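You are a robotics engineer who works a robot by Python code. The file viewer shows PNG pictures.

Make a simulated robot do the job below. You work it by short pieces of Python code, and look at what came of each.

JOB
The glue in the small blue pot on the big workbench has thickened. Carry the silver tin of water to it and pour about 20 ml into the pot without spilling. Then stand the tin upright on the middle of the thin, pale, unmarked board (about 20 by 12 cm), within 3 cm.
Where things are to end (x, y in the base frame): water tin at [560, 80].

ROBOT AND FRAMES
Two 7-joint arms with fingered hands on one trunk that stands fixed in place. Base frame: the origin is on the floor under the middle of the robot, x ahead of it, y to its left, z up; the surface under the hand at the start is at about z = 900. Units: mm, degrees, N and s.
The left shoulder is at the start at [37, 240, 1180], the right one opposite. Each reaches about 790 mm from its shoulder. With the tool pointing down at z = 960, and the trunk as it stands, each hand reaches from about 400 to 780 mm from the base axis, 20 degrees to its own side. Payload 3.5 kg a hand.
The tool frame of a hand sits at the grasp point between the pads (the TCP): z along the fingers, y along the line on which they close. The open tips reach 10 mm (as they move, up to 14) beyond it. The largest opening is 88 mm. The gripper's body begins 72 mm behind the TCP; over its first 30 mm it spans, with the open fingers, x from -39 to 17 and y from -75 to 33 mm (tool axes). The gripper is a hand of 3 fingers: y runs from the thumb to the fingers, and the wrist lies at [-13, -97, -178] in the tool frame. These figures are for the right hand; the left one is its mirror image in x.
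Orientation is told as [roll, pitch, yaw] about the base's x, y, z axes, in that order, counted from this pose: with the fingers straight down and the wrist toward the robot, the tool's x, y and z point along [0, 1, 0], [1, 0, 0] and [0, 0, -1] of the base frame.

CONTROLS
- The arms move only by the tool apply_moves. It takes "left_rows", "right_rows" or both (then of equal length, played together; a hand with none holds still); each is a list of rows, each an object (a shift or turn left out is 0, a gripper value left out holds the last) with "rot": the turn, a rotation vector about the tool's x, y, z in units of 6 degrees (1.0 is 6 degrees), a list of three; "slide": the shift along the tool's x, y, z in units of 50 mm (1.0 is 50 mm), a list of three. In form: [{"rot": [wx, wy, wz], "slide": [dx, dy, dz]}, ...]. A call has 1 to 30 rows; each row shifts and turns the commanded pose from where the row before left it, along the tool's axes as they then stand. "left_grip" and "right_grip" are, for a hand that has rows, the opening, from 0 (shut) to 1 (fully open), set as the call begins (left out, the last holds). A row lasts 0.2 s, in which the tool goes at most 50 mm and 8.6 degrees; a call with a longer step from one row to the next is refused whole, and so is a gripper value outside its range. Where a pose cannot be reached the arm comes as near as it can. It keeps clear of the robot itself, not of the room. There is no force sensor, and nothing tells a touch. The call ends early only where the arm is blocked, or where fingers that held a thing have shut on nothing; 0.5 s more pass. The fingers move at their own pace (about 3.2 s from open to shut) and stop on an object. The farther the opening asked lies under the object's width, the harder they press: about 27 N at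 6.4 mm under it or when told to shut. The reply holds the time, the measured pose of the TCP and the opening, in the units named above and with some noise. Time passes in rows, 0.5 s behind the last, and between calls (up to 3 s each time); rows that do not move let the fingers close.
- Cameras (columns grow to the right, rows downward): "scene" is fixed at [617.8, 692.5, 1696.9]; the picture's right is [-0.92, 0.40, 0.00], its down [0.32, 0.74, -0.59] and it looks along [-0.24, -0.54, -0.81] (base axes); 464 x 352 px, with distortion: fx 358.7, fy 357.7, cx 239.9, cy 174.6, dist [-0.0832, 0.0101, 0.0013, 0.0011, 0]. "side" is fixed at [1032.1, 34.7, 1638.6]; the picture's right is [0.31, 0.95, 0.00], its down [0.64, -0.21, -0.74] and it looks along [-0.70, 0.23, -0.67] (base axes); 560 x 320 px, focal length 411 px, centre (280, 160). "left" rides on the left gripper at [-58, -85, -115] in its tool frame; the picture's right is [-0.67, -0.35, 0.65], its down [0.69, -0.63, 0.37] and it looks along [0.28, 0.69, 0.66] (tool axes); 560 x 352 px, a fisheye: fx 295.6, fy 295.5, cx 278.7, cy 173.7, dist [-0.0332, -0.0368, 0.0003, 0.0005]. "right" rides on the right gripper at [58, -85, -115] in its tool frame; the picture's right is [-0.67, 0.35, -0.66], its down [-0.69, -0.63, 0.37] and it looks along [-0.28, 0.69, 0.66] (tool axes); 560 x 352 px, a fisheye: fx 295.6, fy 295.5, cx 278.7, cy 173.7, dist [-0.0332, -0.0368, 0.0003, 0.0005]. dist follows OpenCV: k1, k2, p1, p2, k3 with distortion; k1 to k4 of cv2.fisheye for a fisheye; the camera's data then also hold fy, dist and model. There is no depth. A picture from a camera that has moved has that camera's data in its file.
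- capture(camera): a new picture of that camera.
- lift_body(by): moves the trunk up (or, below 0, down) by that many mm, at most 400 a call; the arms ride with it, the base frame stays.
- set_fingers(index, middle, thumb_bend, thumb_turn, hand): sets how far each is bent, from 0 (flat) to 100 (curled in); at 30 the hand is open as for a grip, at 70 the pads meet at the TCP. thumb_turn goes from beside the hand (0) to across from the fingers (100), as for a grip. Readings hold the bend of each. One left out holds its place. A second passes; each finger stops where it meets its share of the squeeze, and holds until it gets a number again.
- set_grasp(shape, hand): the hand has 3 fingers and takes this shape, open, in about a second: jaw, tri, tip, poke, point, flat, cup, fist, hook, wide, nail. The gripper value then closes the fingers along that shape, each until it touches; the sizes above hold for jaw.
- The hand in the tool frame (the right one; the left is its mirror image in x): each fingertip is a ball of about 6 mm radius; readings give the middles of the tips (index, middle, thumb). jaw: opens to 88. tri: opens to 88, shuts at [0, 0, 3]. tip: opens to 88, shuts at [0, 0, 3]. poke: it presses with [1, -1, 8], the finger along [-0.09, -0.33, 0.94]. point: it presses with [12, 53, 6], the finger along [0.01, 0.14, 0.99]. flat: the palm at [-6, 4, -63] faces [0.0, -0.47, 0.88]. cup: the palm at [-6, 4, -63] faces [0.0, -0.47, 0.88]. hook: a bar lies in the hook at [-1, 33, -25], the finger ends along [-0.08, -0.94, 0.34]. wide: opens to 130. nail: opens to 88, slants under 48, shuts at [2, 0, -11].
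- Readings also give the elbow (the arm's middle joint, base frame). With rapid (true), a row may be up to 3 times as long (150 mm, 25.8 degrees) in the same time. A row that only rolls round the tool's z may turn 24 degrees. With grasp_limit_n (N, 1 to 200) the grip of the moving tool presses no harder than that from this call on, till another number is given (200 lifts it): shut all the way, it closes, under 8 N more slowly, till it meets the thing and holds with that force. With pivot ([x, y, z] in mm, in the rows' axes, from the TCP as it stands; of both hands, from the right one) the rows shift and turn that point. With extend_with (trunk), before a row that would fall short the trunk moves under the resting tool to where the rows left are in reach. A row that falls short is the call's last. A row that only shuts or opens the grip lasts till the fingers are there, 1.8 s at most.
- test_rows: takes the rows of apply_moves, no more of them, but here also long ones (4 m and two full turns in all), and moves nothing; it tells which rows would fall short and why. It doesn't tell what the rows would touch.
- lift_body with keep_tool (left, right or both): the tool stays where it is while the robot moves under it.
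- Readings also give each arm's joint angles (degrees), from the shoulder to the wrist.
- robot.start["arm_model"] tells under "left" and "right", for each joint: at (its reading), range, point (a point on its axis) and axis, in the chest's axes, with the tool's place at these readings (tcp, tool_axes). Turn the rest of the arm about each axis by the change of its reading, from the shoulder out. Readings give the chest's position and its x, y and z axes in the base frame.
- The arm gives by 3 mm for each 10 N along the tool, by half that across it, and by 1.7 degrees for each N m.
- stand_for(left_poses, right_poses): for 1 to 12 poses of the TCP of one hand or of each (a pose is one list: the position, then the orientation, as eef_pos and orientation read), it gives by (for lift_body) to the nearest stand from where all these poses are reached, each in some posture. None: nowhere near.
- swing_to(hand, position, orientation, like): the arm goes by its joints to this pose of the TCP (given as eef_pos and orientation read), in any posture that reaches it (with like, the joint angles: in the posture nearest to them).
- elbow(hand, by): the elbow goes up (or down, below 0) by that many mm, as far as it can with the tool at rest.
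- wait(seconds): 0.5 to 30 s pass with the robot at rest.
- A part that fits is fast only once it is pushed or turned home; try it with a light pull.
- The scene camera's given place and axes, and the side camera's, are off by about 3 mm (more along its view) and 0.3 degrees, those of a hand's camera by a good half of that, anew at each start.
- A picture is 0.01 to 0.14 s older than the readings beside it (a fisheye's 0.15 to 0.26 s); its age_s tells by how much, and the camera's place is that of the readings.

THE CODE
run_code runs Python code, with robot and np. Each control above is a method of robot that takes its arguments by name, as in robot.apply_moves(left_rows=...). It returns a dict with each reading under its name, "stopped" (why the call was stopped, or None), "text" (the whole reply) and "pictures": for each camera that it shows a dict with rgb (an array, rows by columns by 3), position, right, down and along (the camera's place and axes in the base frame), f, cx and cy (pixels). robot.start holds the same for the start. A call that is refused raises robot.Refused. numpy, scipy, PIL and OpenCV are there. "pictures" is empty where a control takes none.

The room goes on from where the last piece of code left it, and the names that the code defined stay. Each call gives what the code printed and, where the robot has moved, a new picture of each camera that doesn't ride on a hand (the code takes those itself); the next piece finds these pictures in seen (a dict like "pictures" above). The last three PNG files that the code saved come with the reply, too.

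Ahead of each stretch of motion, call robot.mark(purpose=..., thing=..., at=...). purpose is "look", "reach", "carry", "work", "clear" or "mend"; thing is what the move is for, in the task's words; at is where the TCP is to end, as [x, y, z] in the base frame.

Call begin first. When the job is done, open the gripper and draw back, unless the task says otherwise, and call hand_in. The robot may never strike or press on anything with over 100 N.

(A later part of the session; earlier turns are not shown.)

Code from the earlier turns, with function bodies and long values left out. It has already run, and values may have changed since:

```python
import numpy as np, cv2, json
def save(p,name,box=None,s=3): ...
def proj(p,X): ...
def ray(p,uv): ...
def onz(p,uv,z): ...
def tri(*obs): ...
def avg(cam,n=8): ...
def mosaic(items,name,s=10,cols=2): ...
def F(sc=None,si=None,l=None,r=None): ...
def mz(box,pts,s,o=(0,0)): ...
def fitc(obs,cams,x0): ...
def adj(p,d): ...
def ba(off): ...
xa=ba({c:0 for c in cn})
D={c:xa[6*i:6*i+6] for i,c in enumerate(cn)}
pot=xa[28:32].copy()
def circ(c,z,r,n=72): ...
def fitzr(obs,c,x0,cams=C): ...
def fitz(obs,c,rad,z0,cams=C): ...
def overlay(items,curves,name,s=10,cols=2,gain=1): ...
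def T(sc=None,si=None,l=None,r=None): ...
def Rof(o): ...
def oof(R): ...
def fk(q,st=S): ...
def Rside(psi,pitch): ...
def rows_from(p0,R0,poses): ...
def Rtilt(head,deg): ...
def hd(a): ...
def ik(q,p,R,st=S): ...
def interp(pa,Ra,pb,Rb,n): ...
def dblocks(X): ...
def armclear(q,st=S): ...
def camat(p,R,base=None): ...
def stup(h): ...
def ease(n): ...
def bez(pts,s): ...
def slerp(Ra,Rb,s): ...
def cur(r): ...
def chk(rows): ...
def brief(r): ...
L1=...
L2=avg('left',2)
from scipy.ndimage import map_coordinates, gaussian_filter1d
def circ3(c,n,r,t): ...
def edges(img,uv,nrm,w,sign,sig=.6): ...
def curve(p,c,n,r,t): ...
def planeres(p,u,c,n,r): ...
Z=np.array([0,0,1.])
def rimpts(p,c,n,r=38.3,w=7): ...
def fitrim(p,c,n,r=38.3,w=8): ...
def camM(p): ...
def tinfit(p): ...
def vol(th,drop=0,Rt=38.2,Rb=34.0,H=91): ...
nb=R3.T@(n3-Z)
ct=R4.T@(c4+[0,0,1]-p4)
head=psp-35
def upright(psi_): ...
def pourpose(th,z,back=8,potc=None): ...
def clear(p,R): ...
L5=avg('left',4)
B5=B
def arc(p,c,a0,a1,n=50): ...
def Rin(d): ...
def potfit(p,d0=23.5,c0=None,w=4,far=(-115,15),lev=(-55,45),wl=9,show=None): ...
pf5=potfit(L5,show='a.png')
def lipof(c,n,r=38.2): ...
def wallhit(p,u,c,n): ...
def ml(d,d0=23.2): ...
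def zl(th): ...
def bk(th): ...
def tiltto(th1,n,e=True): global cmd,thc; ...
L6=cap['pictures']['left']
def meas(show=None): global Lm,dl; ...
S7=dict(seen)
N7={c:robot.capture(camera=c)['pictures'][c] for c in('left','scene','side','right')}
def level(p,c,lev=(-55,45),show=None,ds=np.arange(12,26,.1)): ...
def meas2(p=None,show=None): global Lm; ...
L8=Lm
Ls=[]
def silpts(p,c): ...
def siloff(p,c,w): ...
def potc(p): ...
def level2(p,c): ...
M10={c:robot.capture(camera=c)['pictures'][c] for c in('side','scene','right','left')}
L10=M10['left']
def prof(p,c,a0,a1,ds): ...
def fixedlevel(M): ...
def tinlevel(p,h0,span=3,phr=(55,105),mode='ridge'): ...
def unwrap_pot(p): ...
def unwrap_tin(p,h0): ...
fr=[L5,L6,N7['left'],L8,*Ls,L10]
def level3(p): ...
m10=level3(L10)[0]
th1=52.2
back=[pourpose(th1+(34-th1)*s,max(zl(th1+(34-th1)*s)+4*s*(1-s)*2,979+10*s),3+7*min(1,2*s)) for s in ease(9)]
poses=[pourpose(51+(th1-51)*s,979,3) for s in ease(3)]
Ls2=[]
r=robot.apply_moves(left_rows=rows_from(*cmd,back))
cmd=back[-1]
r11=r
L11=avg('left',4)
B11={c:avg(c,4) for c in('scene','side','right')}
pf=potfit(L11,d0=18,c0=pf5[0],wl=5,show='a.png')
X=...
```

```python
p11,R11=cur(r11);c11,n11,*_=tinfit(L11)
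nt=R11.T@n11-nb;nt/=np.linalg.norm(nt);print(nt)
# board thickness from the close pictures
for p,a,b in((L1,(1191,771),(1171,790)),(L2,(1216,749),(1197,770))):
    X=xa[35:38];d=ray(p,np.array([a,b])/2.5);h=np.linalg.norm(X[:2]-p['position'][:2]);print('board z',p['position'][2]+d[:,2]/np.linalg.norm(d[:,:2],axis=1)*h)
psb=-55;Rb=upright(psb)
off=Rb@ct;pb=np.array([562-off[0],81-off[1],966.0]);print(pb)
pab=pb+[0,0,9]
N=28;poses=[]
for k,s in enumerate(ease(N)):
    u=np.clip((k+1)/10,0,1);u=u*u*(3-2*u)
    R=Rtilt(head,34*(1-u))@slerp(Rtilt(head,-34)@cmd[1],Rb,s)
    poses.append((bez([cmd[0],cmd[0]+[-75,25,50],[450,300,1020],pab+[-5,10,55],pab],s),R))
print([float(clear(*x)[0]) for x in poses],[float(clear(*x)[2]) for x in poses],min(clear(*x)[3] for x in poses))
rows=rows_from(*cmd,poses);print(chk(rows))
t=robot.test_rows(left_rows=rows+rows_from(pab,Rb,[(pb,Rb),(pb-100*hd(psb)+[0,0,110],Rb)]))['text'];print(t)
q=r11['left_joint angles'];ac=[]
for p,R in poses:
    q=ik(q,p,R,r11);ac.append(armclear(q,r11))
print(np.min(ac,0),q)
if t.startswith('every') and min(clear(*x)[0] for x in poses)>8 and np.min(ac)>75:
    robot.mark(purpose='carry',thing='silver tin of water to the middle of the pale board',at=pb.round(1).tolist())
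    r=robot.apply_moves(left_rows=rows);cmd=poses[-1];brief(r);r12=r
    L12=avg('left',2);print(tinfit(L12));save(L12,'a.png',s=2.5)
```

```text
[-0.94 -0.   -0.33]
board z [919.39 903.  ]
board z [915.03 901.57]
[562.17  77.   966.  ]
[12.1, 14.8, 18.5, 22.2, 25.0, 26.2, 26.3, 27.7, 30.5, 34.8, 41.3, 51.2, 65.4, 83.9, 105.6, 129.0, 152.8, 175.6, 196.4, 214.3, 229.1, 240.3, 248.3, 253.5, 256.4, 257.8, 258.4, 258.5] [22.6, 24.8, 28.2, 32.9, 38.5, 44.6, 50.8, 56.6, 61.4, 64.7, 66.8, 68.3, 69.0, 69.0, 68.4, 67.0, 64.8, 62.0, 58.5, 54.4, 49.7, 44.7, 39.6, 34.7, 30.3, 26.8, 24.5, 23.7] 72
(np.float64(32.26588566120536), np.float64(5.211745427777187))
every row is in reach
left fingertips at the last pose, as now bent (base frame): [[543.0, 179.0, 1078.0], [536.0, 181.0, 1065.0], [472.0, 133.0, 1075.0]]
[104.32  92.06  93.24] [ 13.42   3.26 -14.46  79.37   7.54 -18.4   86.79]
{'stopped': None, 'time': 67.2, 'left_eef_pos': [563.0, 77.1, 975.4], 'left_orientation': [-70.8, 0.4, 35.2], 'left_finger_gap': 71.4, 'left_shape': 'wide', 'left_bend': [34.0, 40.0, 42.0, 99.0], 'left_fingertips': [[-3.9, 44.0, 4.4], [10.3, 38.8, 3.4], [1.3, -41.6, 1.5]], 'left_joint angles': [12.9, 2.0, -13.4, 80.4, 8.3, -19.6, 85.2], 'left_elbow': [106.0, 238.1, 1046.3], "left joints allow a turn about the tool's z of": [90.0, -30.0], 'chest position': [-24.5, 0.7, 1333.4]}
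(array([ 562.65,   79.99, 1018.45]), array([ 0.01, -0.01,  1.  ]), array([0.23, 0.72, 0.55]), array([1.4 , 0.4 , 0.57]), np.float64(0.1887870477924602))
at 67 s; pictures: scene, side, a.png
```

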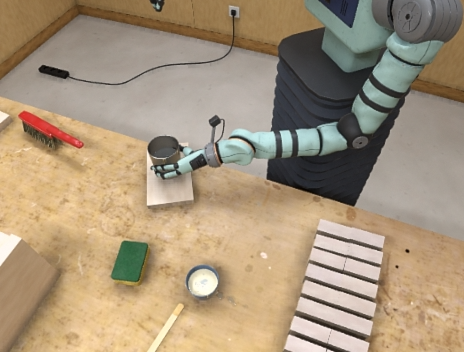

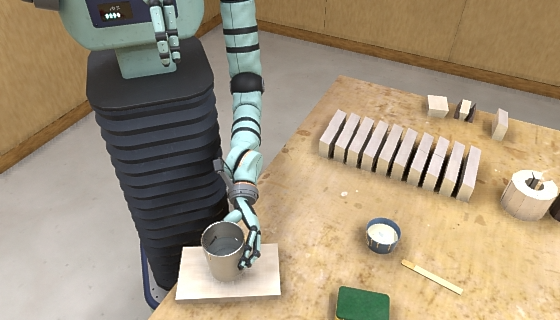

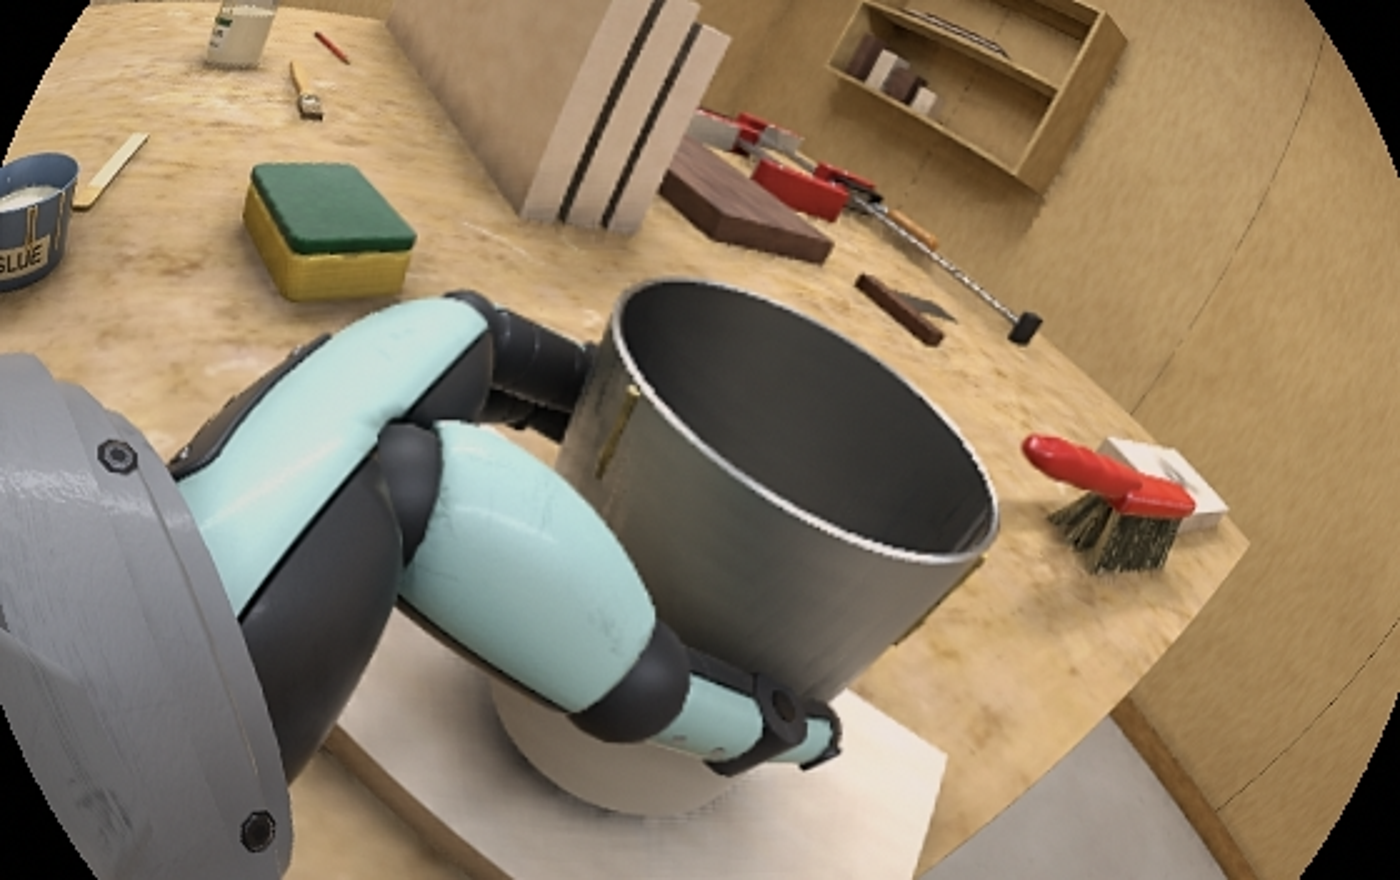

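```python
a_,b_=xa[35:37],xa[38:40];u_=(b_-a_)/np.linalg.norm(b_-a_);n_=np.array([-u_[1],u_[0]])
for uv in[(340,726),(430,808),(515,877),(322,748),(400,820),(465,875)]:
    d=ray(L12,np.array(uv)/2.5)[0];t=((a_-L12['position'][:2])@n_)/(d[:2]@n_);print(L12['position']+t*d)
pb[2]=964.8
poses=[(cmd[0]+(pb-cmd[0])*s,Rb) for s in ease(5)]
r=robot.apply_moves(left_rows=rows_from(*cmd,poses));cmd=poses[-1];brief(r)
L13=avg('left',2);print(tinfit(L13));save(L13,'a.png',s=2.5)
```

```text
[518.11 136.4  915.96]
[511.02 109.62 917.13]
[505.    86.92 917.13]
[519.54 141.78 895.38]
[512.62 115.68 897.19]
[507.42  96.05 897.25]
{'stopped': None, 'time': 68.4, 'left_eef_pos': [561.7, 76.5, 966.9], 'left_orientation': [-70.8, 0.4, 35.3], 'left_finger_gap': 71.4, 'left_shape': 'wide', 'left_bend': [34.0, 40.0, 42.0, 98.0], 'left_fingertips': [[-5.1, 44.1, 3.9], [8.4, 38.4, 3.3], [0.2, -41.1, 2.8]], 'left_joint angles': [13.1, 2.0, -13.5, 78.3, 7.8, -17.2, 84.5], 'left_elbow': [108.4, 241.4, 1047.2], "left joints allow a turn about the tool's z of": [80.0, -30.0], 'chest position': [-25.9, 0.2, 1333.1]}
(array([ 560.83,   79.55, 1011.38]), array([ 0.01, -0.  ,  1.  ]), array([0.42, 0.  , 0.17]), array([0.99, 0.29, 0.4 ]), np.float64(0.166531600238447))
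at 68 s; pictures: scene, side, a.png
```

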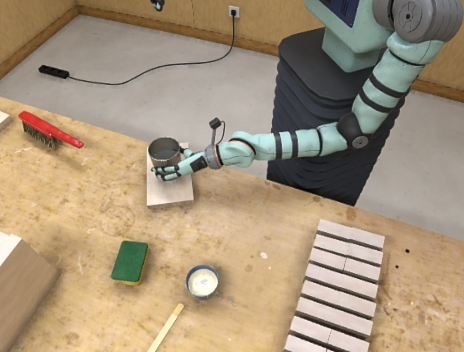

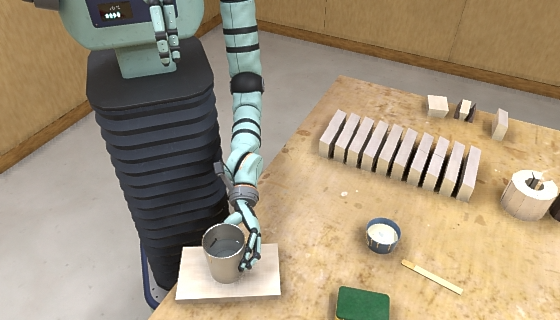

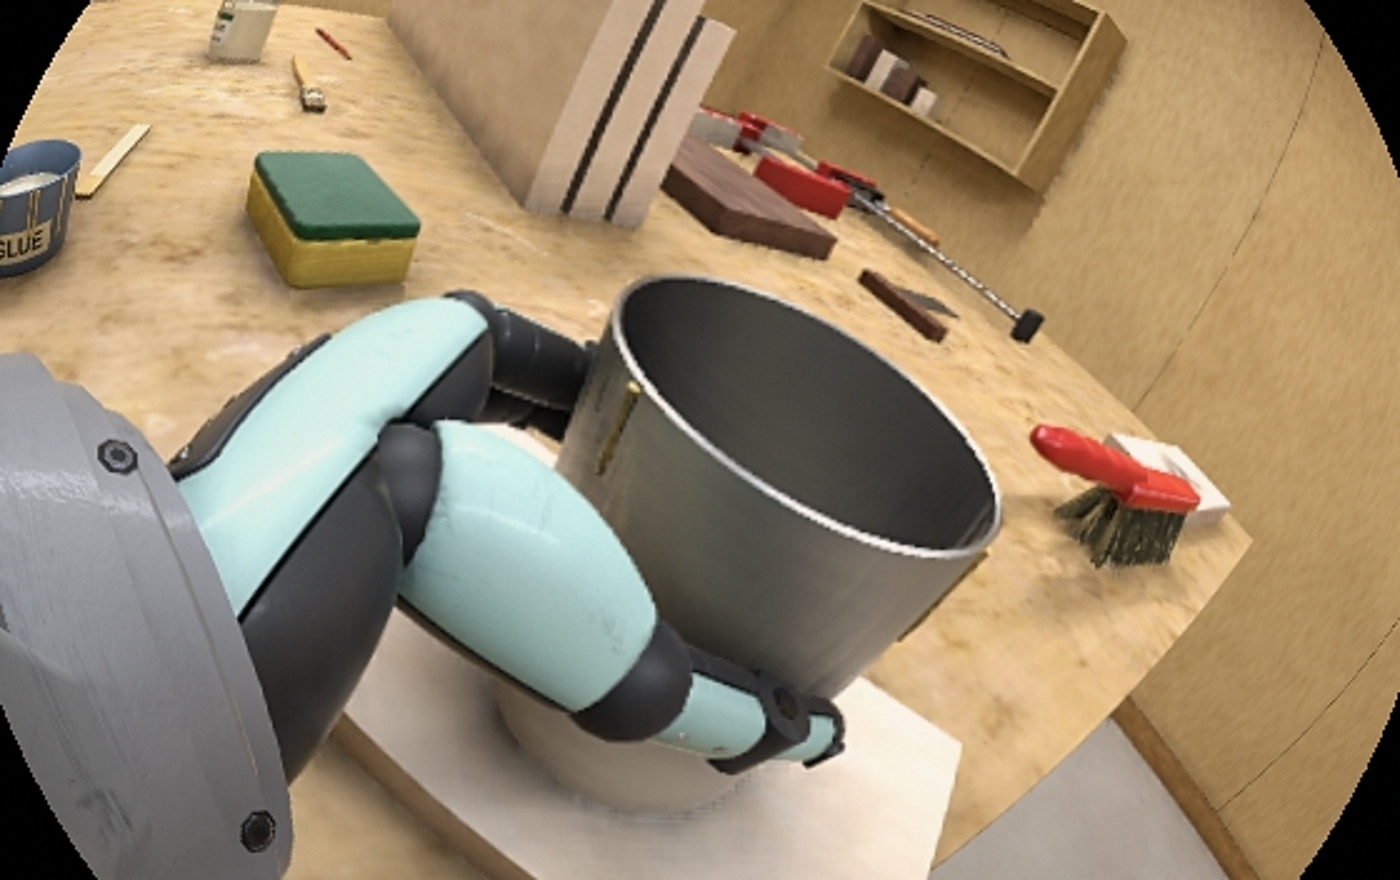

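```python
pend=pb-115*hd(psb)+[0,0,115]
robot.mark(purpose='clear',thing='silver tin of water',at=pend.round(1).tolist())
r=robot.apply_moves(left_rows=[{}],left_grip=0.92);brief(r)
if r['left_finger_gap']>105:
    poses=[(bez([pb,pb-65*hd(psb)+[0,0,25],pend],s),Rb) for s in ease(10)]
    r=robot.apply_moves(left_rows=rows_from(*cmd,poses));cmd=poses[-1];brief(r)
E={c:avg(c,4) for c in('scene','side','left','right')}
ce,ne,e=fitrim(E['left'],np.array([561,80,1012.]),Z,38.2);print('tin',ce,np.degrees(ne[:2]),e)
x=potfit(adj(E['side'],D['side']),d0=17,w=2.5,wl=2,far=(-100,40));print('pot',x,ml(x[1],22.3))
bc=xa[32:44].reshape(4,3);edge=np.concatenate([bc[i]+(bc[(i+1)%4]-bc[i])*np.linspace(0,1,12)[:,None] for i in range(4)])
cv=[(circ((560,80),1013,39.2,36),'red'),(edge,'blue')]
overlay([(adj(E['scene'],D['scene']),(0,0,464,352))],cv,'a.png',s=3,cols=1);overlay([(adj(E['side'],D['side']),(0,0,560,320))],cv,'b.png',s=3,cols=1);save(E['left'],'c.png',s=2)
```

```text
{'stopped': None, 'time': 70.0, 'left_eef_pos': [562.4, 77.1, 965.3], 'left_orientation': [-70.7, 0.4, 35.3], 'left_finger_gap': 120.5, 'left_shape': 'wide', 'left_bend': [18.0, 19.0, 0.0, 100.0], 'left_fingertips': [[-4.3, 65.0, -9.1], [9.0, 65.8, -7.3], [-0.1, -66.1, -7.6]], 'left_joint angles': [13.1, 2.0, -13.5, 78.1, 7.8, -17.2, 84.5], 'left_elbow': [107.2, 239.4, 1046.1], "left joints allow a turn about the tool's z of": [80.0, -30.0], 'chest position': [-26.9, 0.5, 1333.6]}
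{'stopped': None, 'time': 72.5, 'left_eef_pos': [496.1, 170.9, 1080.2], 'left_orientation': [-70.7, 0.5, 35.3], 'left_finger_gap': 120.3, 'left_shape': 'wide', 'left_bend': [18.0, 19.0, 0.0, 100.0], 'left_fingertips': [[-5.3, 65.8, -7.9], [9.0, 65.8, -7.3], [-0.1, -66.1, -7.6]], 'left_joint angles': [2.8, 21.6, -12.0, 114.5, 25.7, -42.3, 97.7], 'left_elbow': [54.3, 344.7, 1052.9], "left joints allow a turn about the tool's z of": [310.0, -80.0], 'chest position': [-25.9, 1.0, 1334.0]}
tin [ 562.26   79.77 1012.4 ] [ 0.74 -0.53] 0.11795322978190478
pot (array([588.06, 411.56, 943.26]), np.float64(15.94298111245215), np.float64(0.09646466127986456), np.float64(0.10915110344240285)) 20.854047531409517
at 72 s; pictures: scene, side, a.png, b.png, c.png
```

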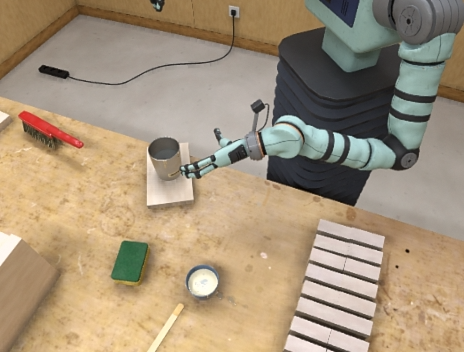

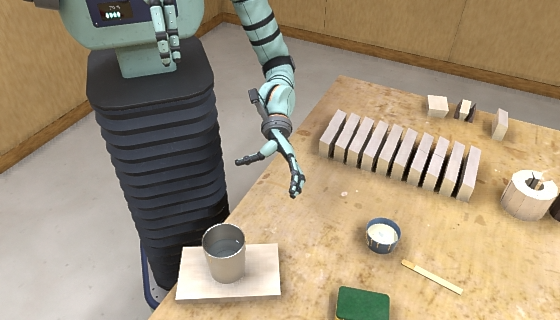

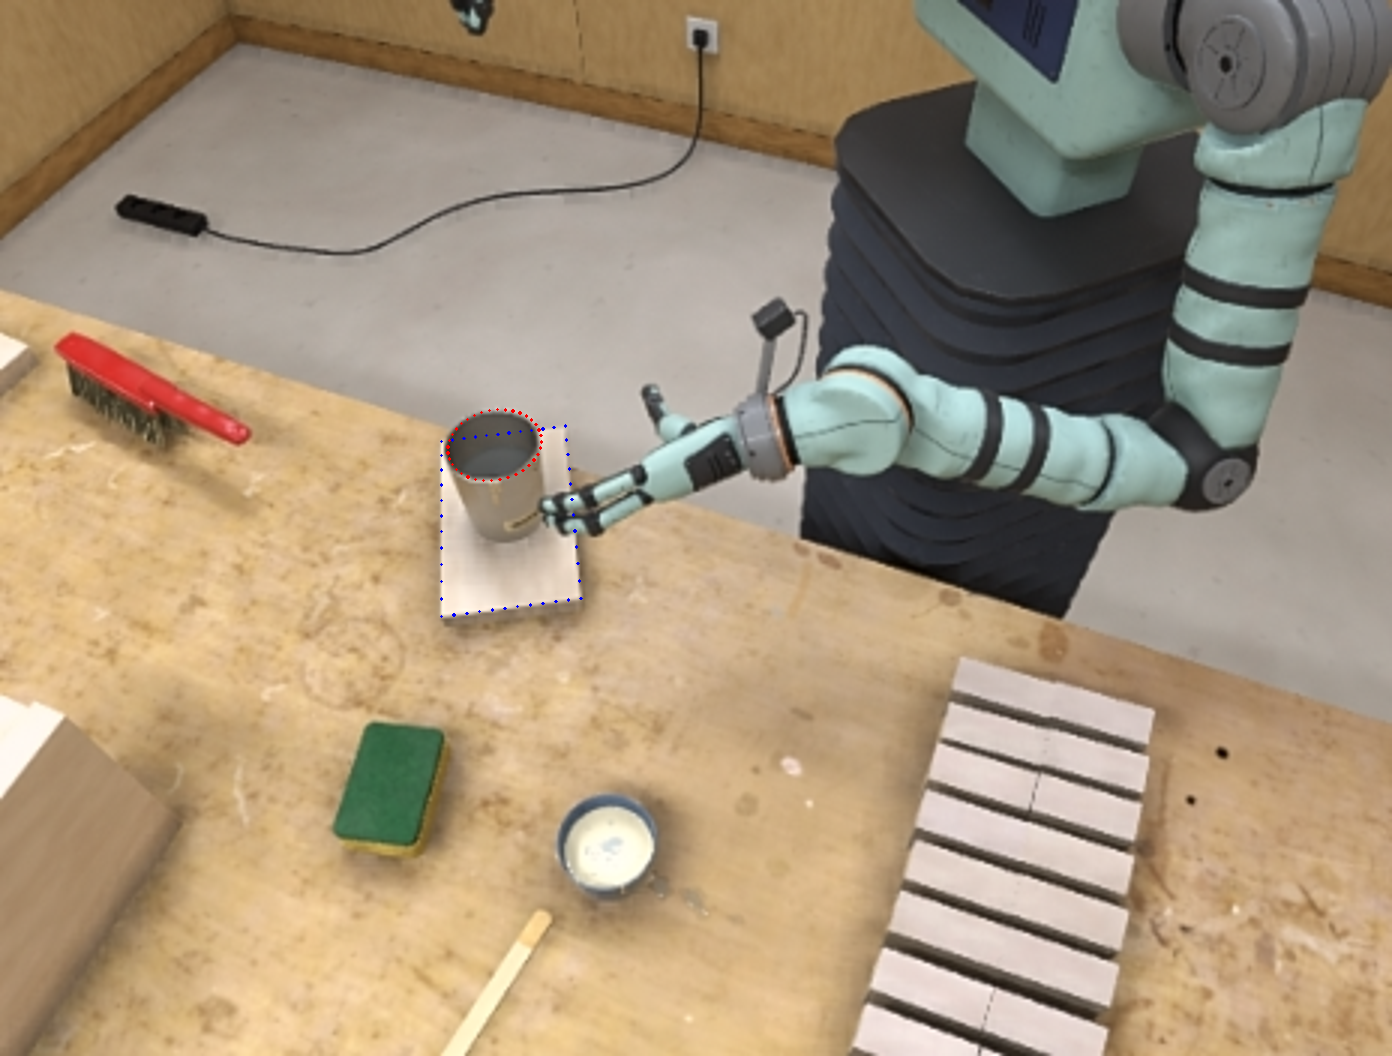

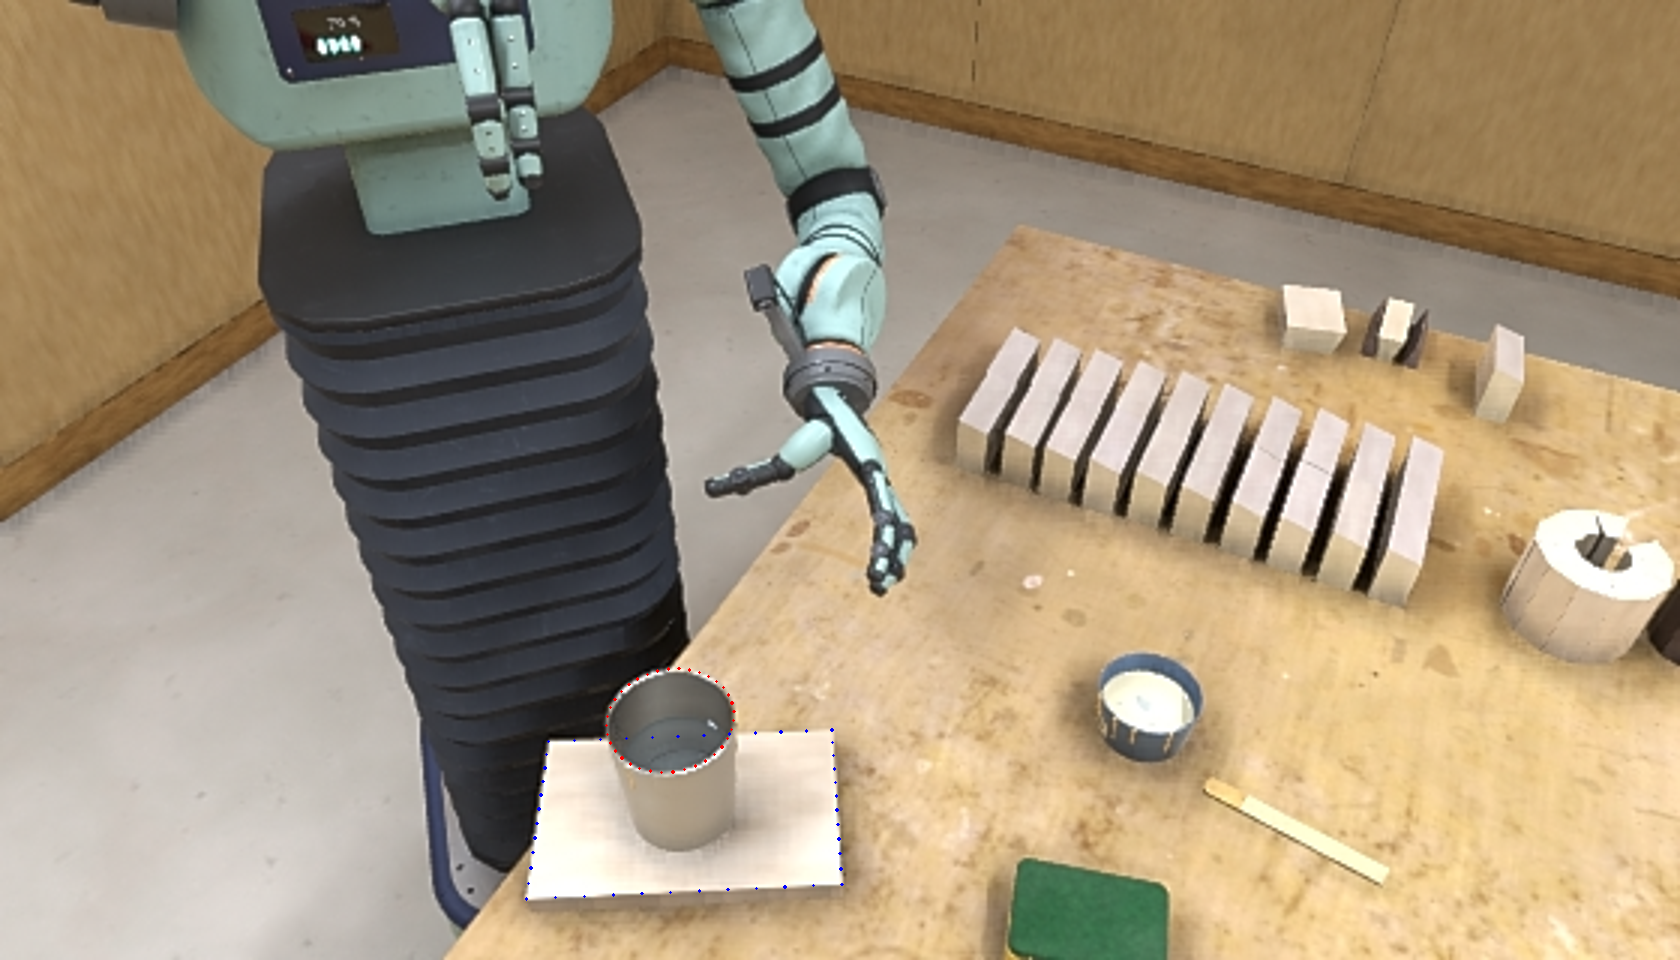

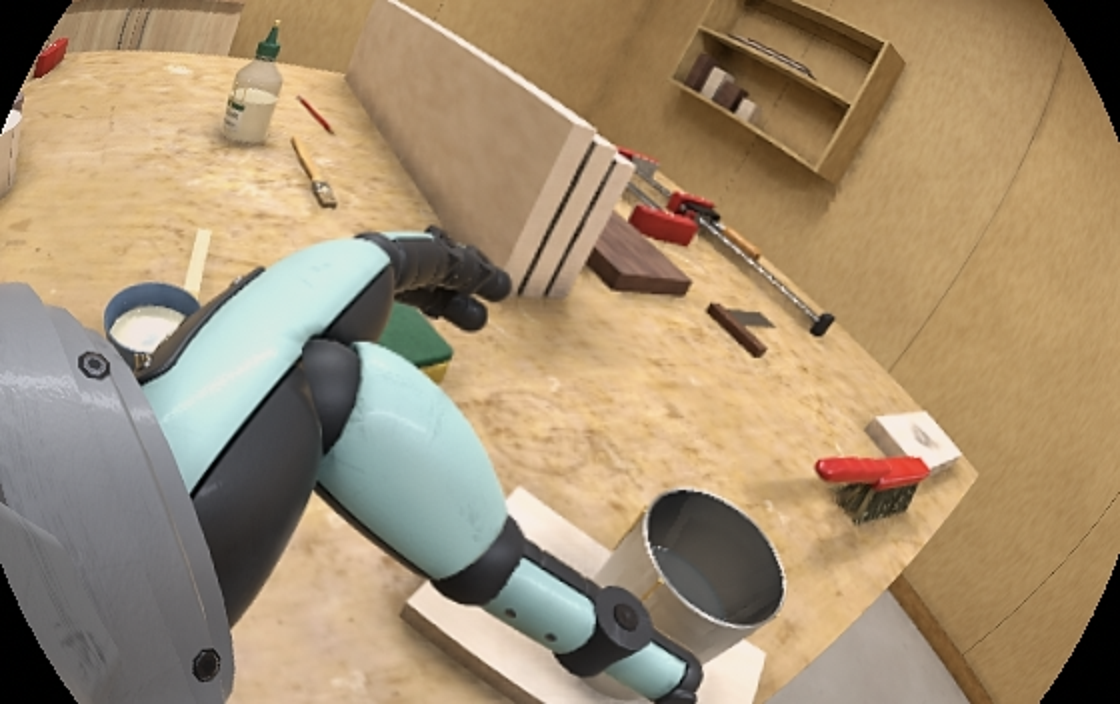

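Request:
hand_in()

```text
Handed in.
```

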